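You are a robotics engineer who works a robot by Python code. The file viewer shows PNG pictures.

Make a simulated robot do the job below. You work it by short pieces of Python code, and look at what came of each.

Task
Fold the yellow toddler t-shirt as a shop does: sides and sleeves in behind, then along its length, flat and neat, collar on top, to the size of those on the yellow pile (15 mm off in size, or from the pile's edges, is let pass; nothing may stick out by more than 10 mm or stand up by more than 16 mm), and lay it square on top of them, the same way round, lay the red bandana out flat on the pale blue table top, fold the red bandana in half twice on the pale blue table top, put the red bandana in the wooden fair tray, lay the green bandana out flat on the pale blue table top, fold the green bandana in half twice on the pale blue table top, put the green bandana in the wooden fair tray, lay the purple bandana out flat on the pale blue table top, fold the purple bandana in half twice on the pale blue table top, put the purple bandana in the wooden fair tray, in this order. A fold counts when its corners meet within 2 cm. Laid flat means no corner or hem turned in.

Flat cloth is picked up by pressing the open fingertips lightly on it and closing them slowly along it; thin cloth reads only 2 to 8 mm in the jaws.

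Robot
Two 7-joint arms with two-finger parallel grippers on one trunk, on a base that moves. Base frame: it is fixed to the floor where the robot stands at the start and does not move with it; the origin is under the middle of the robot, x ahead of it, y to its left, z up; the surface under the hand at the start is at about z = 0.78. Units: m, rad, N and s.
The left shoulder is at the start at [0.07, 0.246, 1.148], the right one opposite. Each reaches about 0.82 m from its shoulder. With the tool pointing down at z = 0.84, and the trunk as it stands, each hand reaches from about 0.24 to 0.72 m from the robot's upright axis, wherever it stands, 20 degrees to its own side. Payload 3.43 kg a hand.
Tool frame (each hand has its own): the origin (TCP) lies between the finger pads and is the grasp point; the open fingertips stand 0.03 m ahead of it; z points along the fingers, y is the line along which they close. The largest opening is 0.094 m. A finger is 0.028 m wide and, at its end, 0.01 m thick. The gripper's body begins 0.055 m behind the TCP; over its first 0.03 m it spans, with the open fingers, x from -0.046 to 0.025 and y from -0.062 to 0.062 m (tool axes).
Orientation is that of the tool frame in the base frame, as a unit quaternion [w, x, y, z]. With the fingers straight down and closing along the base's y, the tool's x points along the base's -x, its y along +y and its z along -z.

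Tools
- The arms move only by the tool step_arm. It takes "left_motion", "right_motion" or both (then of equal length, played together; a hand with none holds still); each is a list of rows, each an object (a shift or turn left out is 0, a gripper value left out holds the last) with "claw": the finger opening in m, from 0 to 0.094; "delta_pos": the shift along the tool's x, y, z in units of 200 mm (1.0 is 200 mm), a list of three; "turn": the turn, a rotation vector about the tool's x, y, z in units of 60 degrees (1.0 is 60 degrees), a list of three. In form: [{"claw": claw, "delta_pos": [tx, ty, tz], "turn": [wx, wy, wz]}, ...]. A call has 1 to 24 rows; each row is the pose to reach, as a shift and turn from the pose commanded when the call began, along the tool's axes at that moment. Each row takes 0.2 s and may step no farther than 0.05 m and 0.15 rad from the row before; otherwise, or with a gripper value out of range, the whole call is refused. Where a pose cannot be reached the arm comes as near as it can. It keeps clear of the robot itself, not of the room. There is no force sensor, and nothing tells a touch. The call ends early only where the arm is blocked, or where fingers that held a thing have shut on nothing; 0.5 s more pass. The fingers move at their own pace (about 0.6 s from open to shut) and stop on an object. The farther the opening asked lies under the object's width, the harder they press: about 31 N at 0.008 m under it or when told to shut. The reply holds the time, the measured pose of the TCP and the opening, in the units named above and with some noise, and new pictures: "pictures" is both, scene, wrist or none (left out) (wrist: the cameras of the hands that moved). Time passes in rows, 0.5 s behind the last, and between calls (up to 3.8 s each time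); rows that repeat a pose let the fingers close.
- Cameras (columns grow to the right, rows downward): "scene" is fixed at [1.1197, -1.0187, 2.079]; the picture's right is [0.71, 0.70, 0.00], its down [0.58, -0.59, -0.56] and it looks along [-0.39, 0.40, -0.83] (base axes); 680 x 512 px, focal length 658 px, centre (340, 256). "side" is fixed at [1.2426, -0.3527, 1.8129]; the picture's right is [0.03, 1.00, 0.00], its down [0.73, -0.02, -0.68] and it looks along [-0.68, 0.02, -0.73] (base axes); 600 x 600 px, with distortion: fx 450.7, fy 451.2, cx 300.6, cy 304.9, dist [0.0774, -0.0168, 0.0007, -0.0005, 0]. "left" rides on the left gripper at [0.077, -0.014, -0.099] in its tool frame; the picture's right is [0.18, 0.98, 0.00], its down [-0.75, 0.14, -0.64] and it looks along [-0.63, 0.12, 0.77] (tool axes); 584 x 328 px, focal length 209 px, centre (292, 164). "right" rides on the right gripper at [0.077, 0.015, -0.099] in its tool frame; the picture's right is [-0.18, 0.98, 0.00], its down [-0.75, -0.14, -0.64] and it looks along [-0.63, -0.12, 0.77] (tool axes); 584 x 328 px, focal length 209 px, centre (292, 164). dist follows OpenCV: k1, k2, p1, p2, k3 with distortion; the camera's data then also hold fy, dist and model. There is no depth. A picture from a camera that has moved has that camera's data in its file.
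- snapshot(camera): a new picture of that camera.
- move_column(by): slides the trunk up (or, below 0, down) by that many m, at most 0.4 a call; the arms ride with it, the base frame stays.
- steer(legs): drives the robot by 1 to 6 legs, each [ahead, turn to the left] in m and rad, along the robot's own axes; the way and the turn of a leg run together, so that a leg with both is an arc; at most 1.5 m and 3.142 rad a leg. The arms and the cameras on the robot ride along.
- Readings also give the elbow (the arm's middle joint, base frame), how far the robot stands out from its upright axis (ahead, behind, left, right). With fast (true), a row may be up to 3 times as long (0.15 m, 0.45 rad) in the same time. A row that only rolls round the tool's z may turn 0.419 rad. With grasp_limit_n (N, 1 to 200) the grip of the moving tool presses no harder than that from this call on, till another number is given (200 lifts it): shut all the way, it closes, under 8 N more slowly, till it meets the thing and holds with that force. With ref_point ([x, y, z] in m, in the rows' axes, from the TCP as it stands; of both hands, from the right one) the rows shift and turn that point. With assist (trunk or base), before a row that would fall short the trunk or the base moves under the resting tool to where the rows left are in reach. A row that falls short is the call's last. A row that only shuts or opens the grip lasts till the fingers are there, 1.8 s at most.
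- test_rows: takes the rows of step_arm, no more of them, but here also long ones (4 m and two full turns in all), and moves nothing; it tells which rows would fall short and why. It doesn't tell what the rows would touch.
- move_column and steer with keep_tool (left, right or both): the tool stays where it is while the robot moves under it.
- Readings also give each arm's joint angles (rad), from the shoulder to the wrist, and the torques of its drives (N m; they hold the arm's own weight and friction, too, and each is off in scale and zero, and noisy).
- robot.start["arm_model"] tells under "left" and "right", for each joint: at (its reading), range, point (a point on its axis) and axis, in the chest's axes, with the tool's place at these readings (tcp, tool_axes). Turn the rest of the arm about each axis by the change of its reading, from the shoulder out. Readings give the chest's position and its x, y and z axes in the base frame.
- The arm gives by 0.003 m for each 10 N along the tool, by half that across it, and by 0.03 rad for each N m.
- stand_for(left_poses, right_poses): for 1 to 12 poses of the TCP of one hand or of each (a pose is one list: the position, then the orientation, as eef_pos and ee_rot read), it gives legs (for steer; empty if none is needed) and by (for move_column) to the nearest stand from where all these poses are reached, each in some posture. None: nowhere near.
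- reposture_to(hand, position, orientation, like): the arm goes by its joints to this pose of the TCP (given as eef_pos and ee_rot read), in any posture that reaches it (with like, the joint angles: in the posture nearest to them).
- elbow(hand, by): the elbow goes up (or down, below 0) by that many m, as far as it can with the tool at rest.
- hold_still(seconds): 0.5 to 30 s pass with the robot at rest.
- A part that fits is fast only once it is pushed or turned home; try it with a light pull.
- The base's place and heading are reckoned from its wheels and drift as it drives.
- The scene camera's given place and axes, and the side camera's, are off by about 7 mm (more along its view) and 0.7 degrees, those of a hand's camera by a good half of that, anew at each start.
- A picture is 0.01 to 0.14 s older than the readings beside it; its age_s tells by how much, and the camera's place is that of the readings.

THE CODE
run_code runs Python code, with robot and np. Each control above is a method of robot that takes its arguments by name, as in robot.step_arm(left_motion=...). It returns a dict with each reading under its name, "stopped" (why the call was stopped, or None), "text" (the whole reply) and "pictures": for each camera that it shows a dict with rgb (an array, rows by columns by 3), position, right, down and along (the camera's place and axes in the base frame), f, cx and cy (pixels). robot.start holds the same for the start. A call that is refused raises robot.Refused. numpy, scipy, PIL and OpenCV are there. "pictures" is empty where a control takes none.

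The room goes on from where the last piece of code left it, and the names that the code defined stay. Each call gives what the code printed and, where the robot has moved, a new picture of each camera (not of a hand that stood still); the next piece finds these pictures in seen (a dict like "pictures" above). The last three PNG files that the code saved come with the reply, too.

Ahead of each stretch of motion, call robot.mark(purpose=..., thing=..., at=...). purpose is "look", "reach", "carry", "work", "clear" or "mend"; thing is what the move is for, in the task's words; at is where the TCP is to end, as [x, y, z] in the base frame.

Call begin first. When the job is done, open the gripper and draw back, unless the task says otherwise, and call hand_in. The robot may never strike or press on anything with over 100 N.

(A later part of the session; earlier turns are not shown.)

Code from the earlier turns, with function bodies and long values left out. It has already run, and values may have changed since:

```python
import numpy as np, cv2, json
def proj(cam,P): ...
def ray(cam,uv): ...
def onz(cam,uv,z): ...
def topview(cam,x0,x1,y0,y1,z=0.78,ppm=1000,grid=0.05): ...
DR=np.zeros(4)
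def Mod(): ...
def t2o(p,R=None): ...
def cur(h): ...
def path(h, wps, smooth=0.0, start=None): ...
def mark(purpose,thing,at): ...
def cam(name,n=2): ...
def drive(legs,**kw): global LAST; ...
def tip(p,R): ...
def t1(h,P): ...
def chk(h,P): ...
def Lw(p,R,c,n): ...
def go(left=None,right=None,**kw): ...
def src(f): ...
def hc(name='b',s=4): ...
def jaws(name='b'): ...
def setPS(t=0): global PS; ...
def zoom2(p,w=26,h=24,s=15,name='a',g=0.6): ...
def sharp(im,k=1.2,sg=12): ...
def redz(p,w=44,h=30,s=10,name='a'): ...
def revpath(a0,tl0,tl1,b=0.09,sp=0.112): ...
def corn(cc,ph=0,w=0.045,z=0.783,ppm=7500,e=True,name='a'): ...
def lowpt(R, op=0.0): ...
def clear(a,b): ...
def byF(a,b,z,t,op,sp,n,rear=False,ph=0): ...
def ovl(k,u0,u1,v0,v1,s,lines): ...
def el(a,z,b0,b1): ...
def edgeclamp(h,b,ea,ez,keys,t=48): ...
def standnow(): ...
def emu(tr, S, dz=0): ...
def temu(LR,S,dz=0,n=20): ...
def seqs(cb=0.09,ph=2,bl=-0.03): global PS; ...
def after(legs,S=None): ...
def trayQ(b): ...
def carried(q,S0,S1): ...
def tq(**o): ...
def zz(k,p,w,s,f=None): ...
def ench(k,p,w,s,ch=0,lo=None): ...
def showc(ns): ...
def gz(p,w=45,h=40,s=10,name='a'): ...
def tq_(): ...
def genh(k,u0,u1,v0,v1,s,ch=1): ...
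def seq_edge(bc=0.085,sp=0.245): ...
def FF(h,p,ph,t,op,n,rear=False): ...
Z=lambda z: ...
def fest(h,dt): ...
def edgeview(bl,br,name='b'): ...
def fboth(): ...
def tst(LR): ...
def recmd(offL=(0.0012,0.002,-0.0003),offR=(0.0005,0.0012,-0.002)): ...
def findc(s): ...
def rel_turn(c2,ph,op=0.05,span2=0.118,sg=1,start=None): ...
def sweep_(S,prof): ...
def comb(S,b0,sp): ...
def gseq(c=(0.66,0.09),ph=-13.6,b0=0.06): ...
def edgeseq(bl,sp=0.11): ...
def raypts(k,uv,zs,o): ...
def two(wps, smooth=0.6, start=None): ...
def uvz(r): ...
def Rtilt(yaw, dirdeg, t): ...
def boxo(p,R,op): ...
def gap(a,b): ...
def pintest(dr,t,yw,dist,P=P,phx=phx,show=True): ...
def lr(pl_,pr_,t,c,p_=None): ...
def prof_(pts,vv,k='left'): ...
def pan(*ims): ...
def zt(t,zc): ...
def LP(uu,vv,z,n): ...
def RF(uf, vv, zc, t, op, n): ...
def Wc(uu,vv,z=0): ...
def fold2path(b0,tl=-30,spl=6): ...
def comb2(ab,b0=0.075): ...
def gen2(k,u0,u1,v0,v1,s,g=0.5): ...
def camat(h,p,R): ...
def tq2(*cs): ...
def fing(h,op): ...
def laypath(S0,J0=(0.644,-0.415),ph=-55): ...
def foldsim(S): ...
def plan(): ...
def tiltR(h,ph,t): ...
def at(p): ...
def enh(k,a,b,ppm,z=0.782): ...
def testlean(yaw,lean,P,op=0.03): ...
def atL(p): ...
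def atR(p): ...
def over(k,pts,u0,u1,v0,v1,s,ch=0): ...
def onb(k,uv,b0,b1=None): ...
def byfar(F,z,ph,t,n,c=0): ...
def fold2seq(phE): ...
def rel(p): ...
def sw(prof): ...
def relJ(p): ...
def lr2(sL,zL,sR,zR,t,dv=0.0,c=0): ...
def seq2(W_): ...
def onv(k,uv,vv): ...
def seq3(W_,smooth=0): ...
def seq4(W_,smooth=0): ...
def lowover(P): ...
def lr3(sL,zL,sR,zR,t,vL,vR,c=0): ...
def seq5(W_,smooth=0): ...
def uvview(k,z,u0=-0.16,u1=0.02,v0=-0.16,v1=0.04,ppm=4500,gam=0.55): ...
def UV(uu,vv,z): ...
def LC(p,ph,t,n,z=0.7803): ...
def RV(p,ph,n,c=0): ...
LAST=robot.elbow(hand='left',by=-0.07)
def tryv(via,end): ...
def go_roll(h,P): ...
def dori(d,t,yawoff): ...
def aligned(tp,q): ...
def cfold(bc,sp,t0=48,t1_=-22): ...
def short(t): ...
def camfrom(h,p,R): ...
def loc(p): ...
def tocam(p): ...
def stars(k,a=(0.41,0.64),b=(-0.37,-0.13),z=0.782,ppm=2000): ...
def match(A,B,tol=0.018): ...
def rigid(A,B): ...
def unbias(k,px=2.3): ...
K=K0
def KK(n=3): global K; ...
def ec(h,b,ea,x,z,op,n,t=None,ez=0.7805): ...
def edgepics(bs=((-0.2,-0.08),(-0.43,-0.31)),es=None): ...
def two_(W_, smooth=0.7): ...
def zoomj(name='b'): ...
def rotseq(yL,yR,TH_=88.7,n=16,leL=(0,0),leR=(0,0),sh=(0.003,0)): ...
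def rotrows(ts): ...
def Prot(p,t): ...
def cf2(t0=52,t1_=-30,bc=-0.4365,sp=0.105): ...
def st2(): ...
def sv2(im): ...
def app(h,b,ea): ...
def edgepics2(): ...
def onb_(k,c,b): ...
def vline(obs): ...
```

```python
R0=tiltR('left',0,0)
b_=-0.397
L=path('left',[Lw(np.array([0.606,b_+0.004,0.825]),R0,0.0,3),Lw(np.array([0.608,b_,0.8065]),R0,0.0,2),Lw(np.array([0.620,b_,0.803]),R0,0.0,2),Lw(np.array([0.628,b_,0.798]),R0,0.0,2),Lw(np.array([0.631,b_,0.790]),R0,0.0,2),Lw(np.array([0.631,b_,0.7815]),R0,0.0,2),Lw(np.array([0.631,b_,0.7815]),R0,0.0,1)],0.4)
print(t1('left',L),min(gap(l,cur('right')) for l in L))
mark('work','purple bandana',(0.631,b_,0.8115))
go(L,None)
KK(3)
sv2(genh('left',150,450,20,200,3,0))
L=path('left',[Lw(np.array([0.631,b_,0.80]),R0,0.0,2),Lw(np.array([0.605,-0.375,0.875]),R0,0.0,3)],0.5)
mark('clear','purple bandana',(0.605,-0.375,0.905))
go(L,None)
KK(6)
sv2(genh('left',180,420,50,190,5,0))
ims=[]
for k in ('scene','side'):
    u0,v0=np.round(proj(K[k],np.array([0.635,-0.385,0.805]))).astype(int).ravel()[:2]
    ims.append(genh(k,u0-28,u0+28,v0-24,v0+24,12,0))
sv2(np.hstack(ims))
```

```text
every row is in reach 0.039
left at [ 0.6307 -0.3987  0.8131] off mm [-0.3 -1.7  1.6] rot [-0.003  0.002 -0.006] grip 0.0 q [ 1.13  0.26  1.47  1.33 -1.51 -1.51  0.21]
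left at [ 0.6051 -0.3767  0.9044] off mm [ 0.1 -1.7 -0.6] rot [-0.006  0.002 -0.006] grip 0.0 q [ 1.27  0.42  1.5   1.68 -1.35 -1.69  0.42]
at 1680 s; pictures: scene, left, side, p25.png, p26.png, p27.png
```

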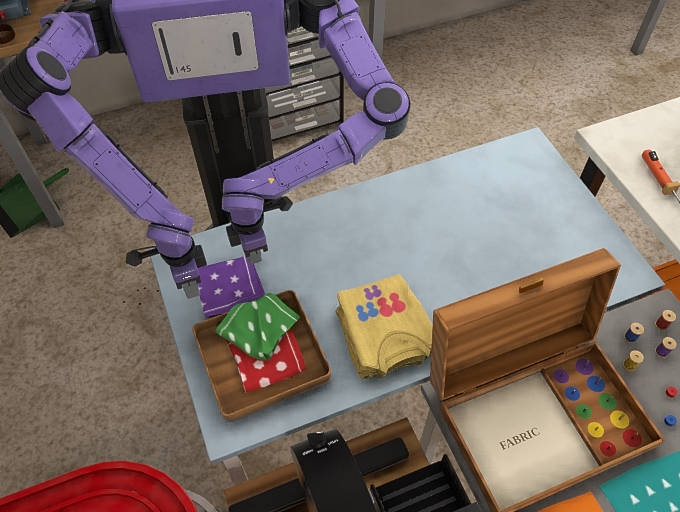

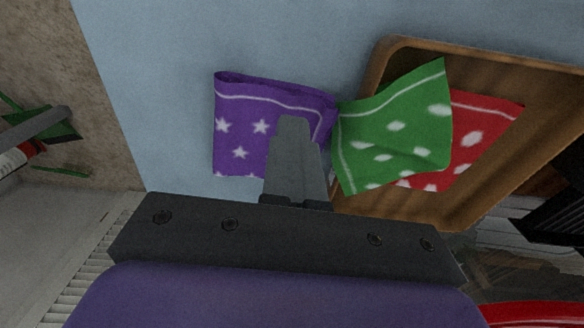

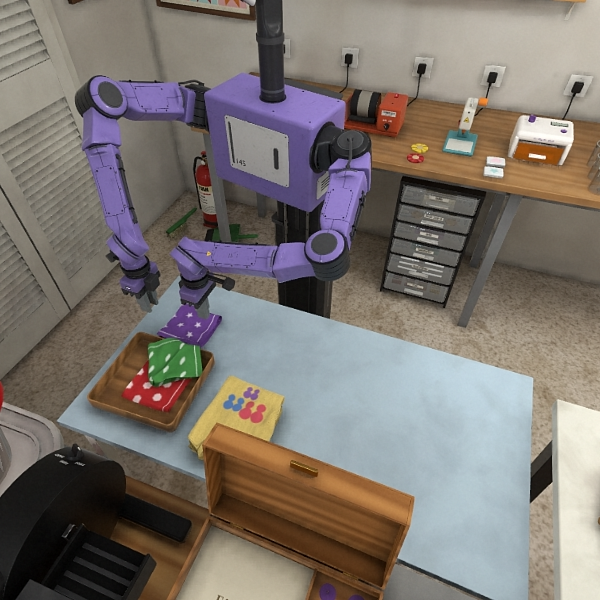

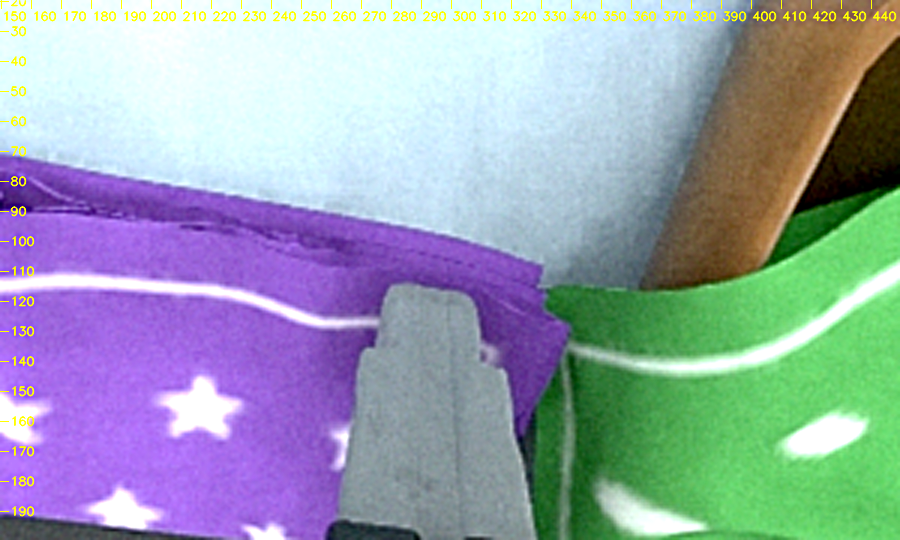

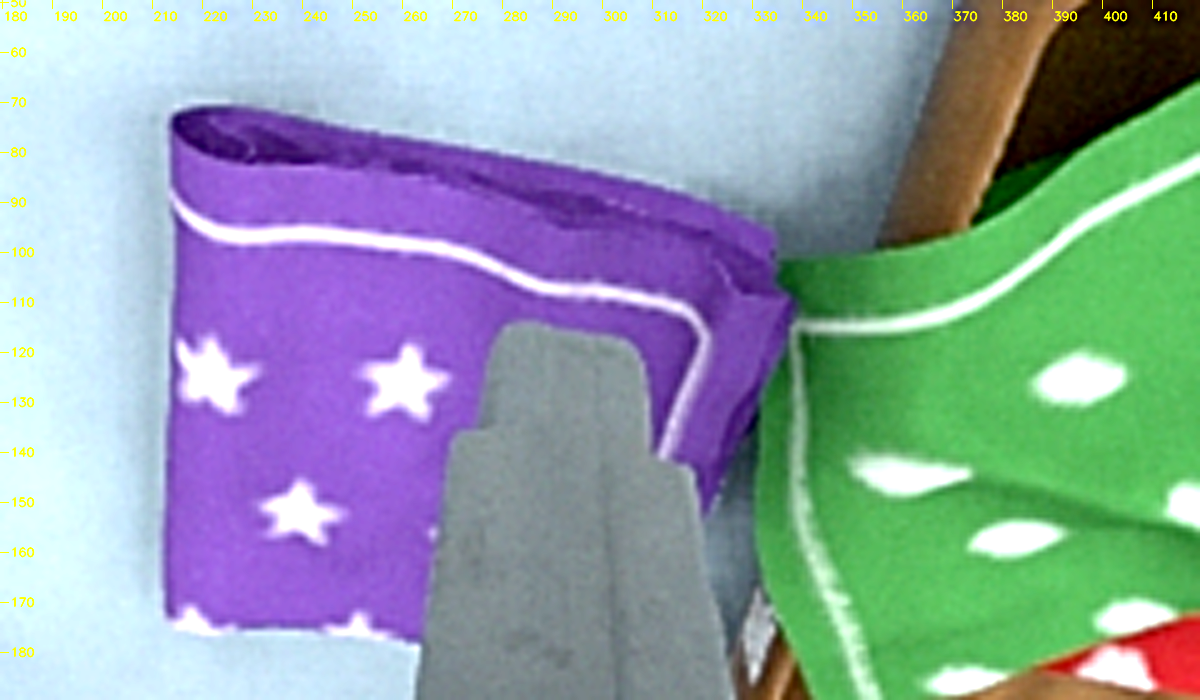

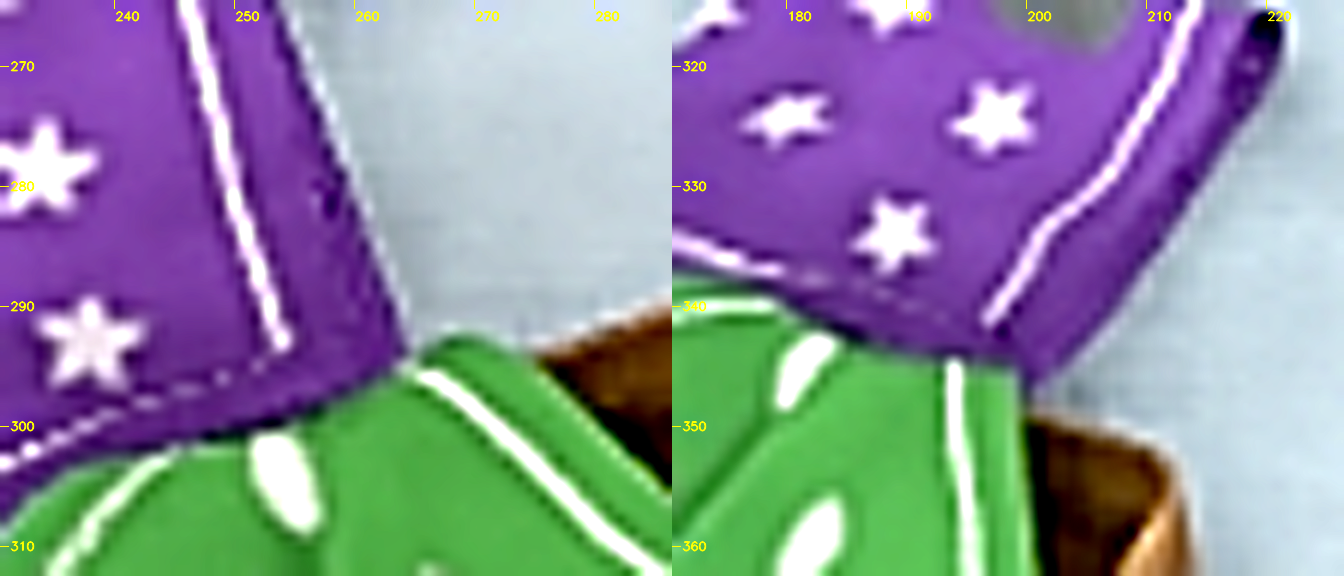

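```python
print([np.round(onz(K['left'],uv,z),4) for uv,z in (((334.5,95.5),0.789),((335,102),0.791),((338.5,109.5),0.795),((334,107.5),0.797))])
def uvec(d): return np.array([np.cos(np.radians(d)),np.sin(np.radians(d)),0.])
def planL(yo):
    C=np.array([0.521,-0.513,0.78])+0.03*uvec(45)
    W=[(C+Z*0.05,-135,0),(C,-135,0),((0.575,-0.465,0.89),-125,5),((0.62,-0.40,0.945),-85,20),((0.63,-0.365,0.965),-43,38),((0.69,-0.345,0.955),-43,42),((0.745,-0.395,0.935),-43,32),((0.80,-0.445,0.865),-43,24),((0.825,-0.465,0.81),-43,22)]
    return [(tip(np.array(p),dori(f,t,yo)),dori(f,t,yo),0.0) for p,f,t in W]
def planR():
    G=np.array([0.804,-0.423,0.795])-0.03*uvec(-13)
    W=[((0.74,-0.60,0.88),-13,0),((0.74,-0.60,0.88),-13,0),((0.74,-0.60,0.88),-13,0),(G+Z*0.05,-13,0),(G,-13,0),((0.755,-0.405,0.945),-43,0),((0.825,-0.465,0.80),-43,10),((0.80,-0.62,0.9),-43,10),((0.75,-0.66,0.9),-43,10)]
    return [(tip(np.array(p),dori(f,t,90)),dori(f,t,90),0.0) for p,f,t in W]
for yo in (90,-90):
    L=planL(yo);R=planR();print(yo,[gap(l,r) for l,r in zip(L,R)])
    for S,dz in (((0.27,-0.235,-20),0),((0.27,-0.235,-20),-0.04),((0.29,-0.225,-22),0),((0.26,-0.24,-15),0)):
        print(S,dz,temu((L,R),S,dz))
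```

```text
[array([ 0.6501, -0.374 ,  0.789 ]), array([ 0.6522, -0.3799,  0.791 ]), array([ 0.6572, -0.3857,  0.795 ]), array([ 0.6513, -0.3835,  0.797 ])]
Traceback (most recent call last):
  File "code778", line 12, in <module>
    L=planL(yo);R=planR();print(yo,[gap(l,r) for l,r in zip(L,R)])
  File "code778", line 5, in planL
    W=[(C+Z*0.05,-135,0),(C,-135,0),((0.575,-0.465,0.89),-125,5),((0.62,-0.40,0.945),-85,20),((0.63,-0.365,0.965),-43,38),((0.69,-0.345,0.955),-43,42),((0.745,-0.395,0.935),-43,32),((0.80,-0.445,0.865),-43,24),((0.825,-0.465,0.81),-43,22)]
          ~^~~~~
TypeError: unsupported operand type(s) for *: 'function' and 'float'
at 1680 s; pictures: none, as the robot has not moved
```

```python
def planL(yo):
    C=np.array([0.521,-0.513,0.78])+0.03*uvec(45)
    W=[(C+Z(0.05),-135,0),(C,-135,0),((0.575,-0.465,0.89),-125,5),((0.62,-0.40,0.945),-85,20),((0.63,-0.365,0.965),-43,38),((0.69,-0.345,0.955),-43,42),((0.745,-0.395,0.935),-43,32),((0.80,-0.445,0.865),-43,24),((0.825,-0.465,0.81),-43,22)]
    return [(tip(np.array(p),dori(f,t,yo)),dori(f,t,yo),0.0) for p,f,t in W]
def planR():
    G=np.array([0.804,-0.423,0.795])-0.03*uvec(-13)
    W=[((0.74,-0.60,0.88),-13,0),((0.74,-0.60,0.88),-13,0),((0.74,-0.60,0.88),-13,0),(G+Z(0.05),-13,0),(G,-13,0),((0.755,-0.405,0.945),-43,0),((0.825,-0.465,0.80),-43,10),((0.80,-0.62,0.9),-43,10),((0.75,-0.66,0.9),-43,10)]
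    return [(tip(np.array(p),dori(f,t,90)),dori(f,t,90),0.0) for p,f,t in W]
print(Z(0.05))
for yo in (90,-90):
    L=planL(yo);R=planR();print(yo,[gap(l,r) for l,r in zip(L,R)])
    for S,dz in (((0.27,-0.235,-20),0),((0.27,-0.235,-20),-0.04),((0.29,-0.225,-22),0),((0.26,-0.24,-15),0)):
        print(S,dz,temu((L,R),S,dz))
```

```text
[0.   0.   0.05]
90 [0.094, 0.104, 0.092, 0.07, 0.085, 0.037, 0.019, 0.05, 0.065]
(0.27, -0.235, -20) 0 every row is in reach
(0.27, -0.235, -20) -0.04 every row is in reach
(0.29, -0.225, -22) 0 every row is in reach
(0.26, -0.24, -15) 0 every row is in reach
-90 [0.056, 0.079, 0.05, 0.076, 0.085, 0.038, 0.019, 0.042, 0.102]
(0.27, -0.235, -20) 0 every row is in reach
(0.27, -0.235, -20) -0.04 every row is in reach
(0.29, -0.225, -22) 0 every row is in reach
(0.26, -0.24, -15) 0 every row is in reach
at 1680 s; pictures: scene, side
```

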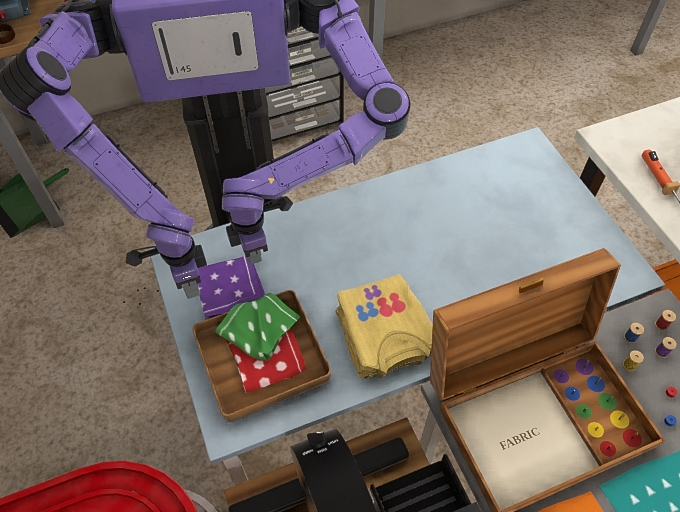

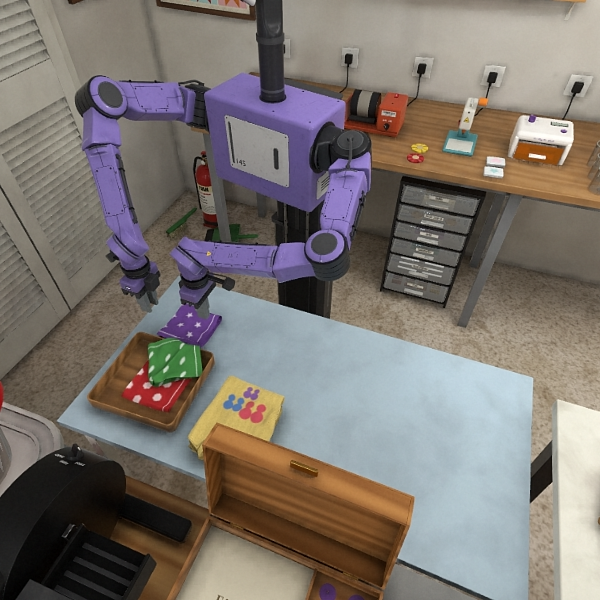

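```python
N=standnow();S=np.array([0.27,-0.235]);dd=S-N[:2];br=np.degrees(np.arctan2(dd[1],dd[0]))
legs=[[0,float(np.radians(br-N[2]))],[float(np.linalg.norm(dd)),0],[0,float(np.radians(-20-br))]];print(legs)
mark('reach','purple bandana',(0.542,-0.492,0.81))
drive(legs);print(LAST['stopped'],standnow())
KK(5)
sv2(np.vstack([K['left']['rgb'],K['right']['rgb']]))
sv2(np.hstack([topview(K[k],0.48,0.92,-0.60,-0.28,0.79,1100,0.02) for k in ('scene','side','left','right')]))
```

```text
[[0, 0.8275445790565996], [0.14084621998046287, 0], [0, -0.9841655837219245]]
[0.1498, -0.3137, -0.755] [0.57, 0.27, 0.4, 0.35]
left at [ 0.7039 -0.3559  0.904 ] off mm [-0.2 -1.5 -1. ] rot [-0.005  0.006 -0.006] grip 0.0 q [ 1.28  0.42  1.5   1.68 -1.35 -1.68  0.42]
right at [ 0.711  -0.5077  0.9109] off mm [-0.5 -0.5  0.9] rot [-0.002  0.004 -0.006] grip 0.0203 q [ 2.    0.18  0.56  1.59 -0.72 -0.87 -0.63]
None [  0.26903461  -0.2319948  -19.56460125   1.2383    ]
at 1686 s; pictures: scene, right, left, side, p28.png, p29.png
```

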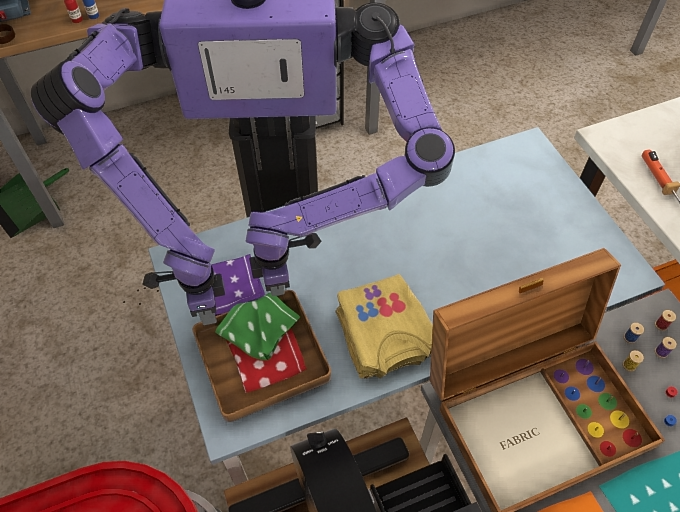

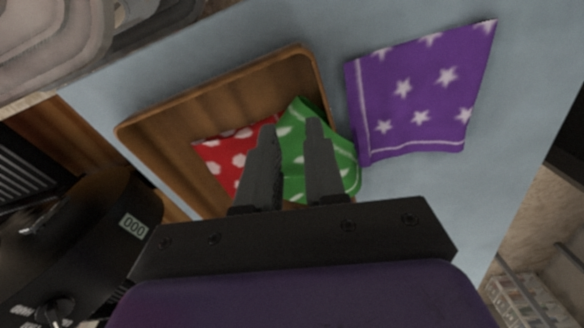

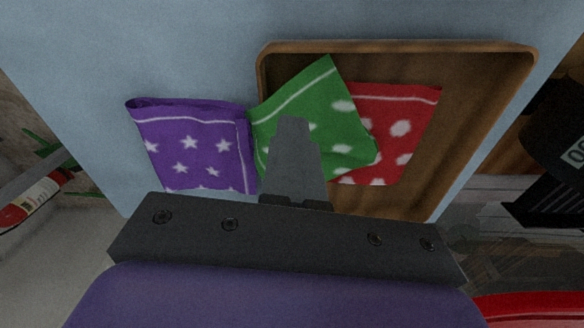

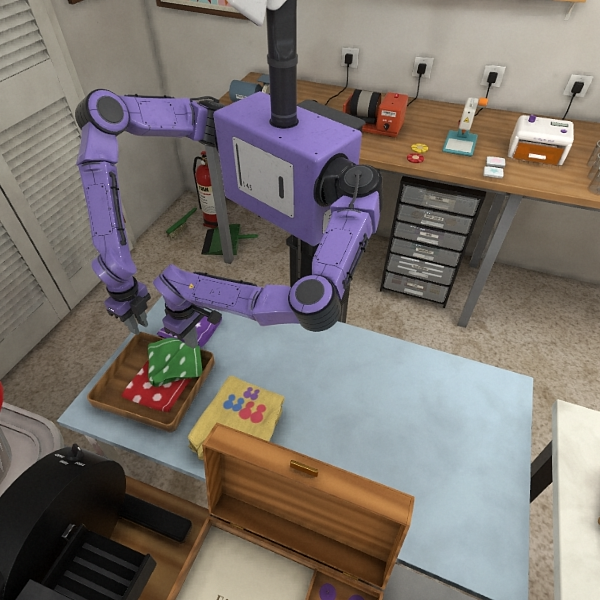

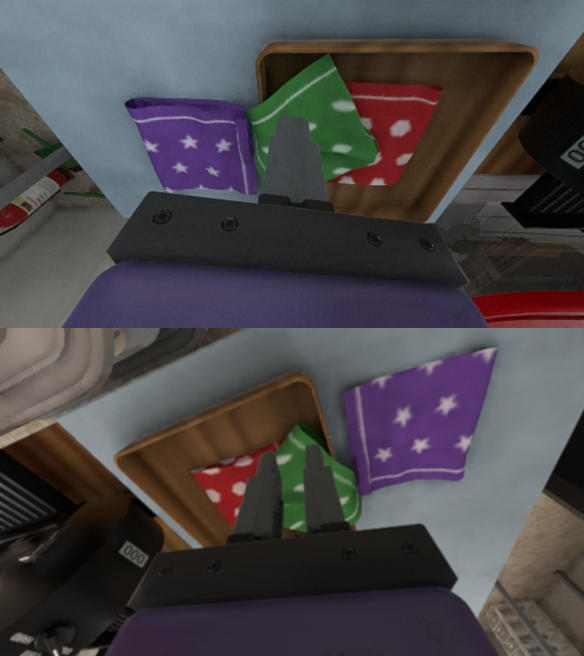

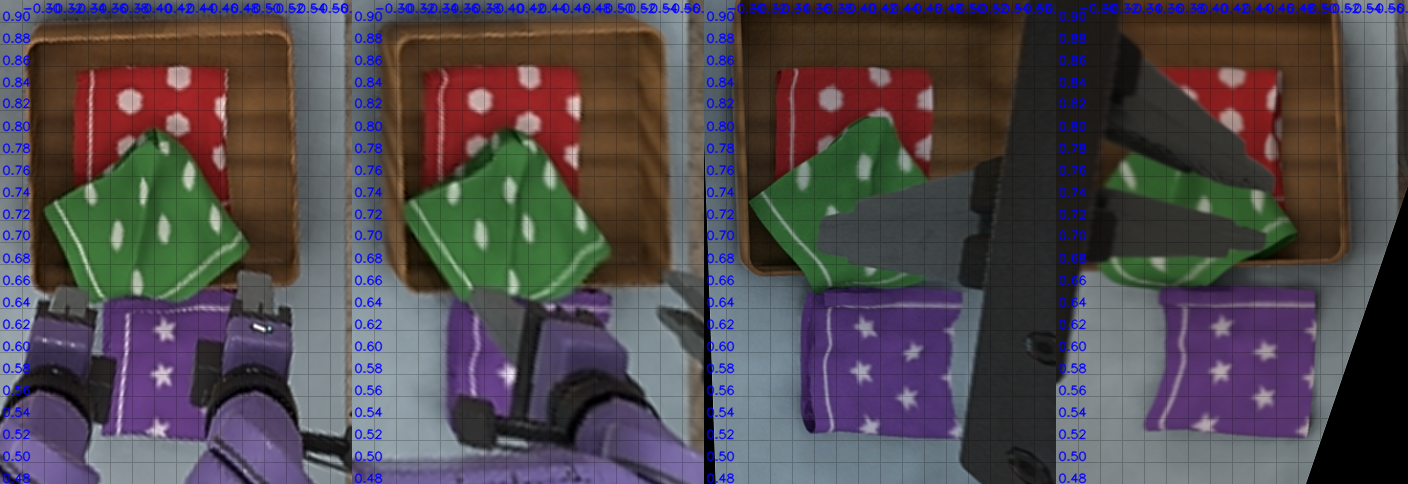

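```python
def blob(k,uv,r=6):
    im=K[k]['rgb'].astype(float)[...,1];u0,v0=int(round(uv[0])),int(round(uv[1]));s=im[v0-r:v0+r+1,u0-r:u0+r+1];w=np.clip(s-(s.min()+0.45*(s.max()-s.min())),0,None)
    vv,uu=np.mgrid[v0-r:v0+r+1,u0-r:u0+r+1];return np.array([(w*uu).sum()/w.sum(),(w*vv).sum()/w.sum()])
for nm,P in (('s corner',(0.616,-0.43,0.789)),('s L1',(0.574,-0.4275,0.788)),('s R',(0.597,-0.473,0.790)),('s R2',(0.555,-0.47,0.79)),('red spot',(0.8274,-0.3989,0.7915)),('red spot2',(0.848,-0.442,0.7915))):
    o={}
    for k in ('scene','left','right'):
        uv=np.array(proj(K[k],np.array(P))).ravel()[:2];r=4 if k=='scene' else 9
        uv=blob(k,blob(k,uv,r),r);o[k]=uv
    print(nm,tq(left=o['left'],right=o['right']),[np.round(onz(K[k],o[k],0.79)[:2],4) for k in o])
print(src(Mod))
sv2(genh('right',330,510,5,180,5,0))
```

```text
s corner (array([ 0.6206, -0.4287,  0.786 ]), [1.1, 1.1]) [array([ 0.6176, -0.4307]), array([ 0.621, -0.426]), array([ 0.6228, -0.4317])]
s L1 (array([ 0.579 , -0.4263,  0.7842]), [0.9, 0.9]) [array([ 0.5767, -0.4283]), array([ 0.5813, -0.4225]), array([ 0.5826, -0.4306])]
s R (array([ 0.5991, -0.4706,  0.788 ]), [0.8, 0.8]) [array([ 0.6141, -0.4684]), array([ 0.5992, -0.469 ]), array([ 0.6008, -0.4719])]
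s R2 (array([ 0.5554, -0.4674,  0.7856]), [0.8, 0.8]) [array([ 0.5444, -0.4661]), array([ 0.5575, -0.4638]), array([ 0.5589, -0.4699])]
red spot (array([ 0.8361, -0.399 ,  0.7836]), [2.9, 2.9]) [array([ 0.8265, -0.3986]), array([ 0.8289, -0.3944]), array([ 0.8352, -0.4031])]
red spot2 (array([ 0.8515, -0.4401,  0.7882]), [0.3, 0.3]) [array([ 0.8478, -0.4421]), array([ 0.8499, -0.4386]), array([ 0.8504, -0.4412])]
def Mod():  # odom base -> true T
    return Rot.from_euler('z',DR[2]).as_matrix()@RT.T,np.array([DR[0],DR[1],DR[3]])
at 1686 s; pictures: p30.png
```

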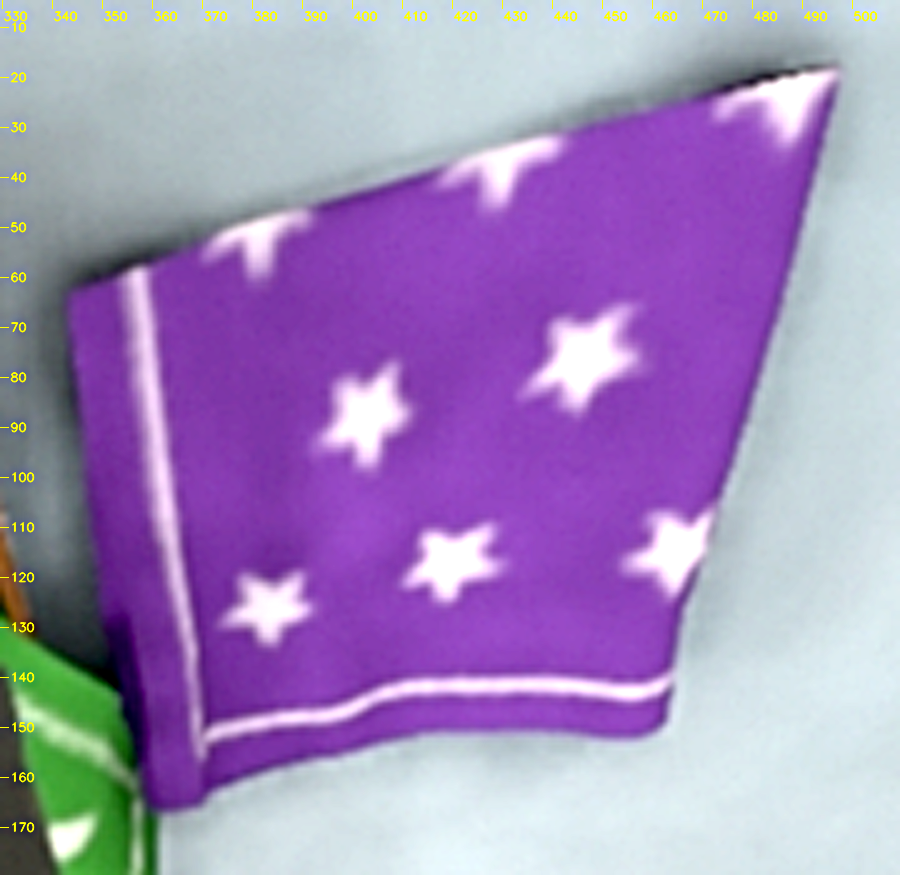

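```python
DR[0]-=0.003;DR[1]-=0.0017
KK(3)
Cp=onz(K['right'],(497.5,18.5),0.786);print(Cp,onz(K['left'],(166,193),0.786))
def pinpose(pin,phi,t,yo,op):
    # pin: the inner (-phi side) finger's inner tip edge; returns (tcp,R,op)
    R=dori(phi,t,yo);y=R[:,1]*np.sign(R[:,1]@uvec(phi));return (tip(np.array(pin)+y*op/2,R),R,op)
pinC=np.array([0.5205,-0.513,0.7825])+0.030*uvec(45)
pre=pinpose(pinC+Z(0.035),-135,-3,-90,0.042)
pl=cur('left');mid=(np.array([0.60,-0.42,0.905]),dori(-75,-1,-90),0.03,9)
L=path('left',[mid,(pre[0],pre[1],pre[2],8)],0.8)
RG=dori(-13,0,90)
R=path('right',[Lw(np.array([0.77,-0.565,0.89]),RG,0.044,8),(None,None,None,9)],0.8)
print(tst((L,R)),min(gap(l,r) for l,r in zip(L,R)),chk('left',L))
```

```text
[ 0.5164913  -0.50884488  0.786     ] [ 0.51446371 -0.52165019  0.786     ]
every row is in reach 0.023 [0.016 0.131]
at 1686 s; pictures: scene, side
```

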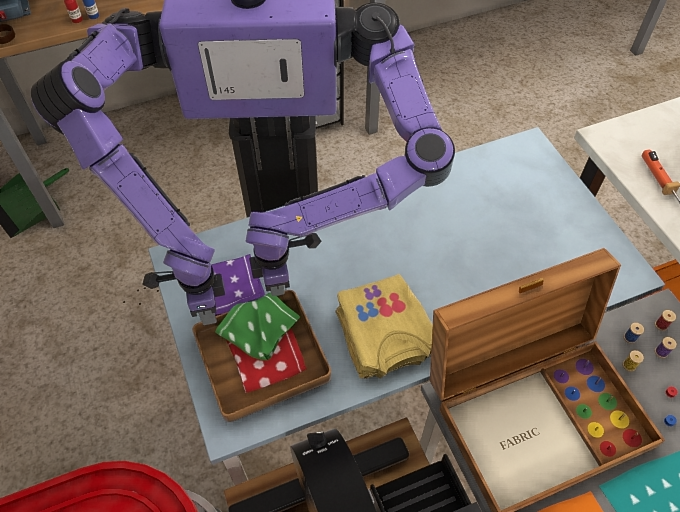

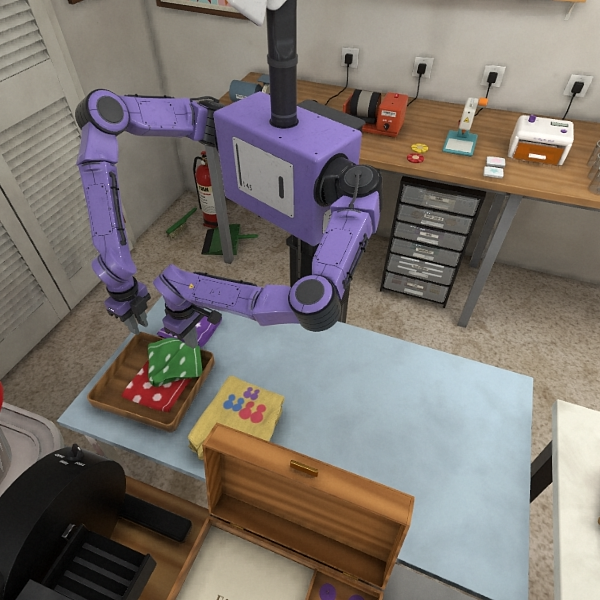

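```python
pinC=np.array([0.519,-0.5125,0.7825])+0.030*uvec(45)
pre=pinpose(pinC+Z(0.030),-135,-3,-90,0.042)
L=path('left',[mid,(pre[0],pre[1],pre[2],8)],0.8)
mark('reach','purple bandana',pre[0])
go(L,R)
KK(4)
sv2(np.vstack([K['left']['rgb'],K['right']['rgb']]))
sv2(np.hstack([topview(K[k],0.48,0.68,-0.56,-0.36,0.788,2200,0.01) for k in ('scene','left','right')]))
```

```text
left at [ 0.5229 -0.5084  0.842 ] off mm [-1.4 -1.2  0.6] rot [-0.002  0.008 -0.008] grip 0.0415 q [ 1.03 -0.24  1.44  1.25 -1.54 -1.76 -1.48]
right at [ 0.769  -0.5653  0.9204] off mm [-1.  -0.3  0.4] rot [-0.002  0.001 -0.003] grip 0.0441 q [ 1.88  0.21  0.61  1.25 -0.57 -1.06 -0.76]
at 1690 s; pictures: scene, right, left, side, p31.png, p32.png
```

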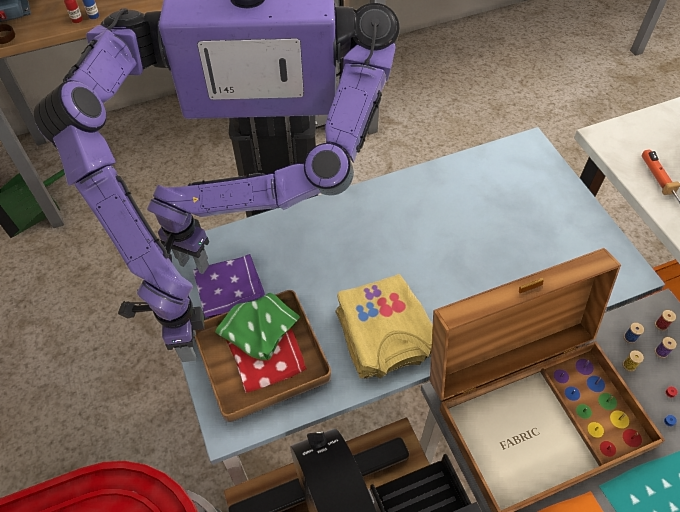

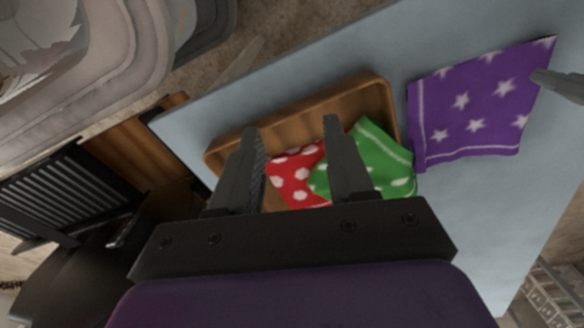

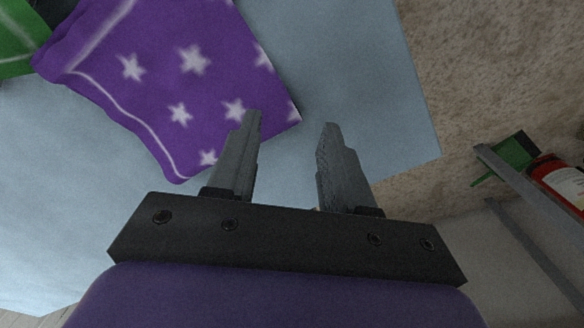

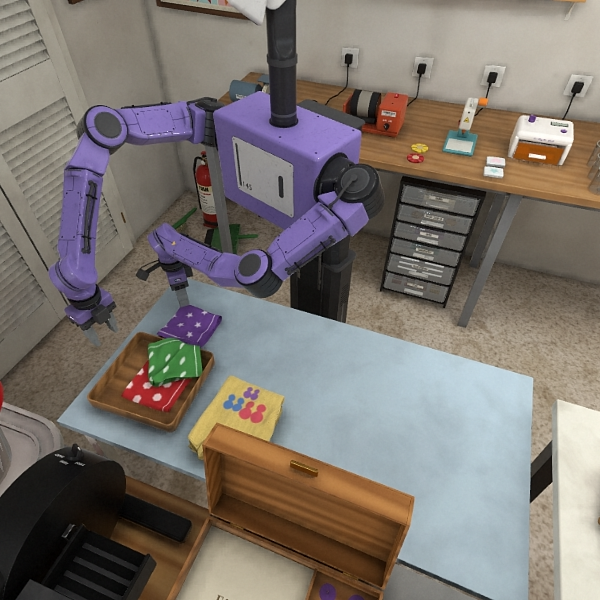

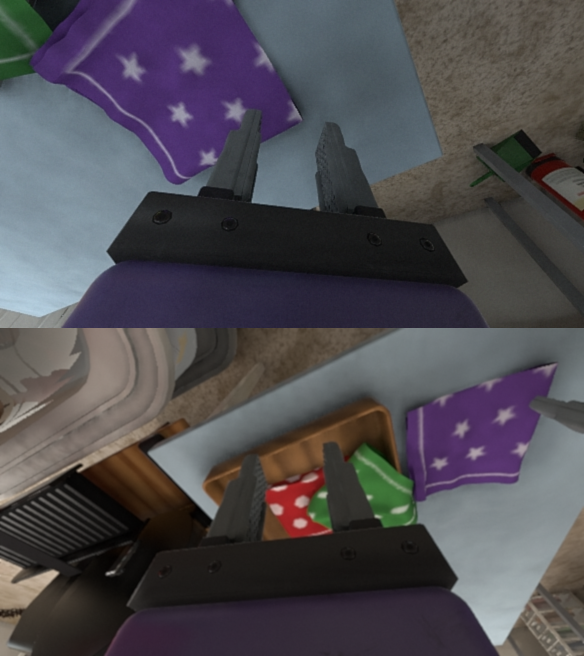

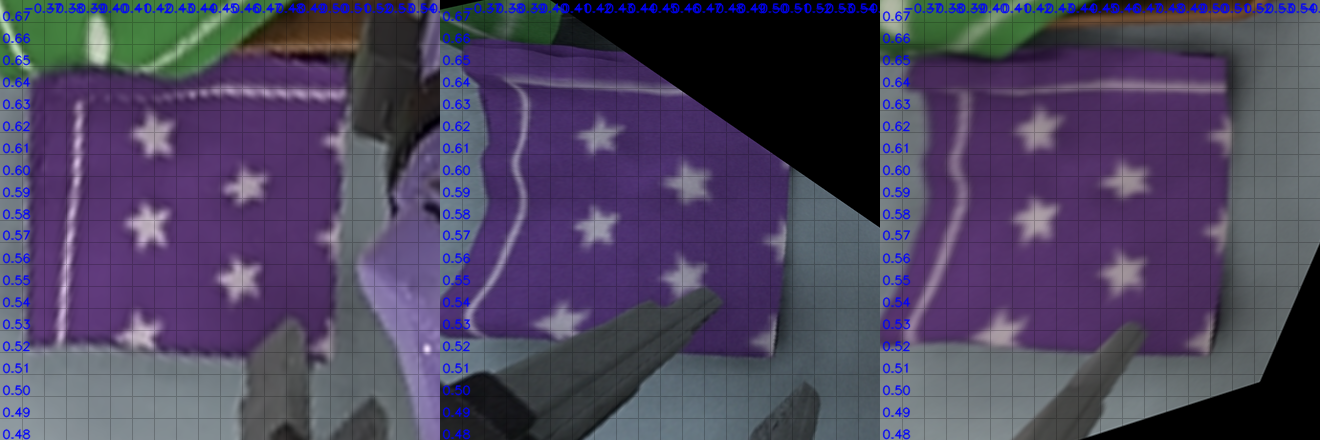

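```python
pinC=np.array([0.5195,-0.511,0.782])+0.030*uvec(45)
P=[pinpose(pinC+Z(z),-135,-3,-90,0.042) for z in (0.018,0.008,0.002,0,0)]
ops=[0.042,0.037,0.032,0.027,0.022,0.017,0.012,0.006,0.003,0.003,0.003]
cl=[0.042,0.042,0.037,0.032,0.027,0.022,0.017,0.012,0.0,0.0,0.0]
for o,c in zip(ops[1:],cl[1:]):
    p=pinpose(pinC,-135,-3,-90,o);P.append((p[0],p[1],c))
mark('reach','purple bandana',P[-1][0])
go(P,None)
KK(3)
sv2(genh('left',150,400,20,200,4,0))
sv2(genh('right',400,584,10,180,5,0))
```

```text
left at [ 0.5369 -0.4932  0.8128] off mm [-1.7 -1.2  0.9] rot [-0.005  0.011 -0.008] grip 0.0041 q [ 1.01 -0.19  1.4   1.25 -1.59 -1.68 -1.54]
at 1693 s; pictures: scene, left, side, p33.png, p34.png
```

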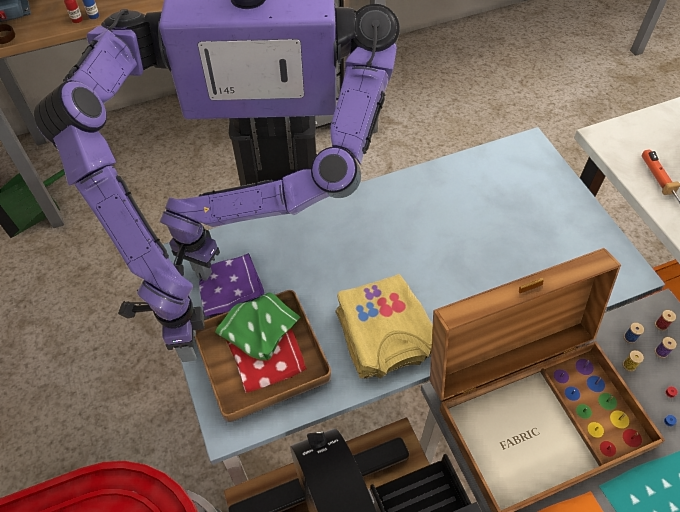

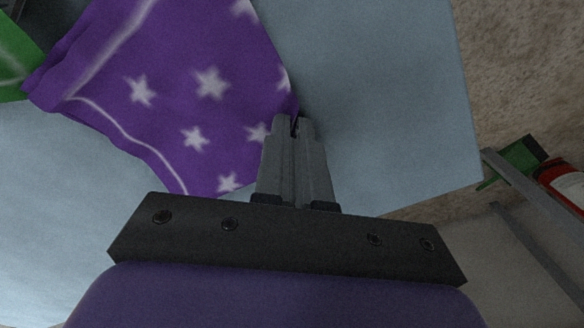

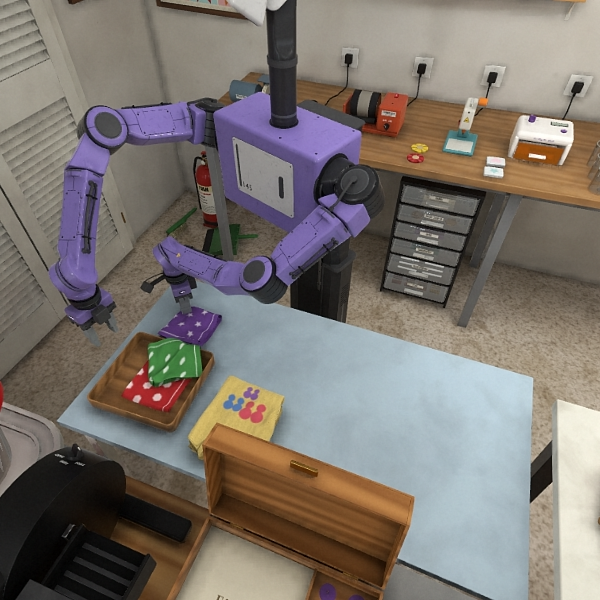

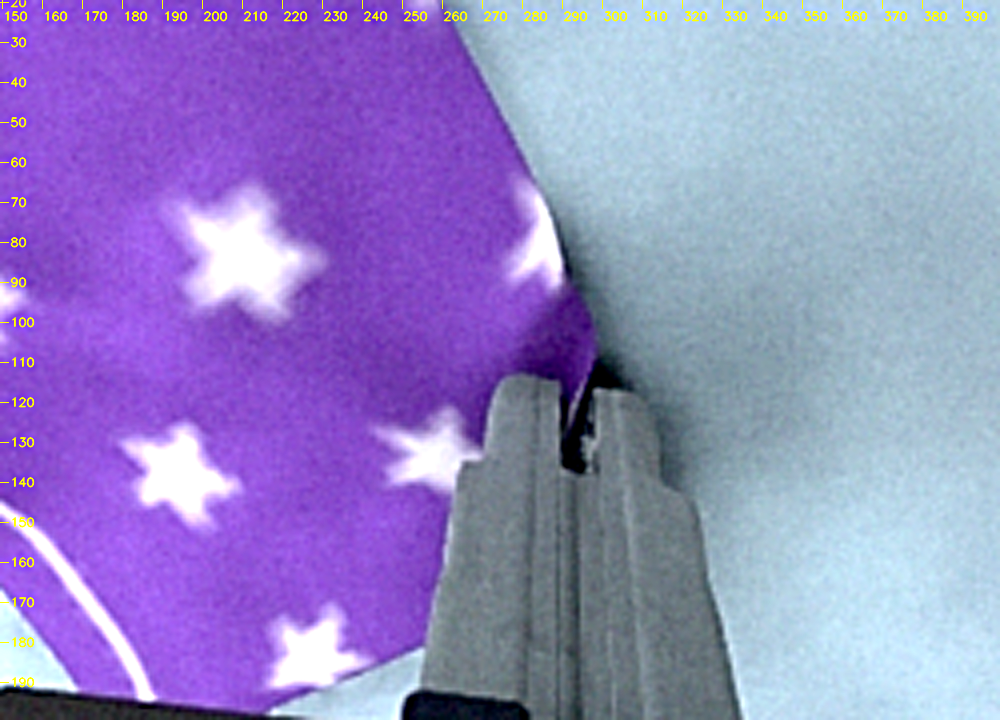

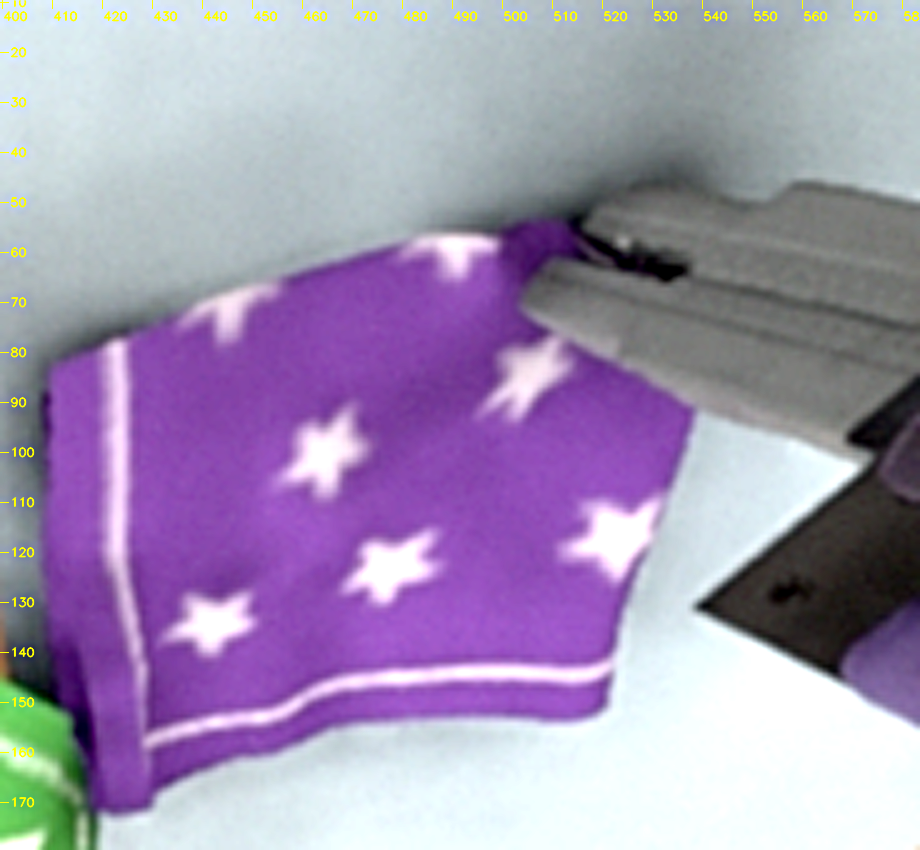

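```python
Jp=np.array([0.650,-0.376,0.783]);Lp=0.160
def peel(th,phi,t,J=Jp,k=0.10,Lr=Lp):
    r=Lr*(1-k*np.sin(np.radians(2*th)));p=J+r*(np.cos(np.radians(th))*uvec(phi)+Z(np.sin(np.radians(th))));R=dori(phi,t,-90);return (tip(p,R),R,0.0)
P=[peel(th,-134.5,-3+th*0.38) for th in (3,8,14,21,28,35,42,49,55,60,63)]
print(chk('left',P),t1('left',P),min(gap(p,cur('right')) for p in P))
mark('carry','purple bandana',P[-1][0])
go(P,None)
KK(3)
sv2(np.vstack([gen2('left',100,484,0,220,2,0.6),gen2('right',200,584,20,240,2,0.6)]))
sv2(np.hstack([gen2('scene',170,330,210,380,4,0.7),gen2('side',120,256,270,406,5,0.7)]))
```

```text
[0.019 0.046] every row is in reach 0.052
left at [ 0.6104 -0.417   0.9417] off mm [-0.3 -1.  -0.3] rot [-0.003  0.001 -0.003] grip 0.0041 q [ 1.08  0.38  1.73  1.79 -1.32 -1.61 -1.76]
at 1696 s; pictures: scene, left, side, p35.png, p36.png
```

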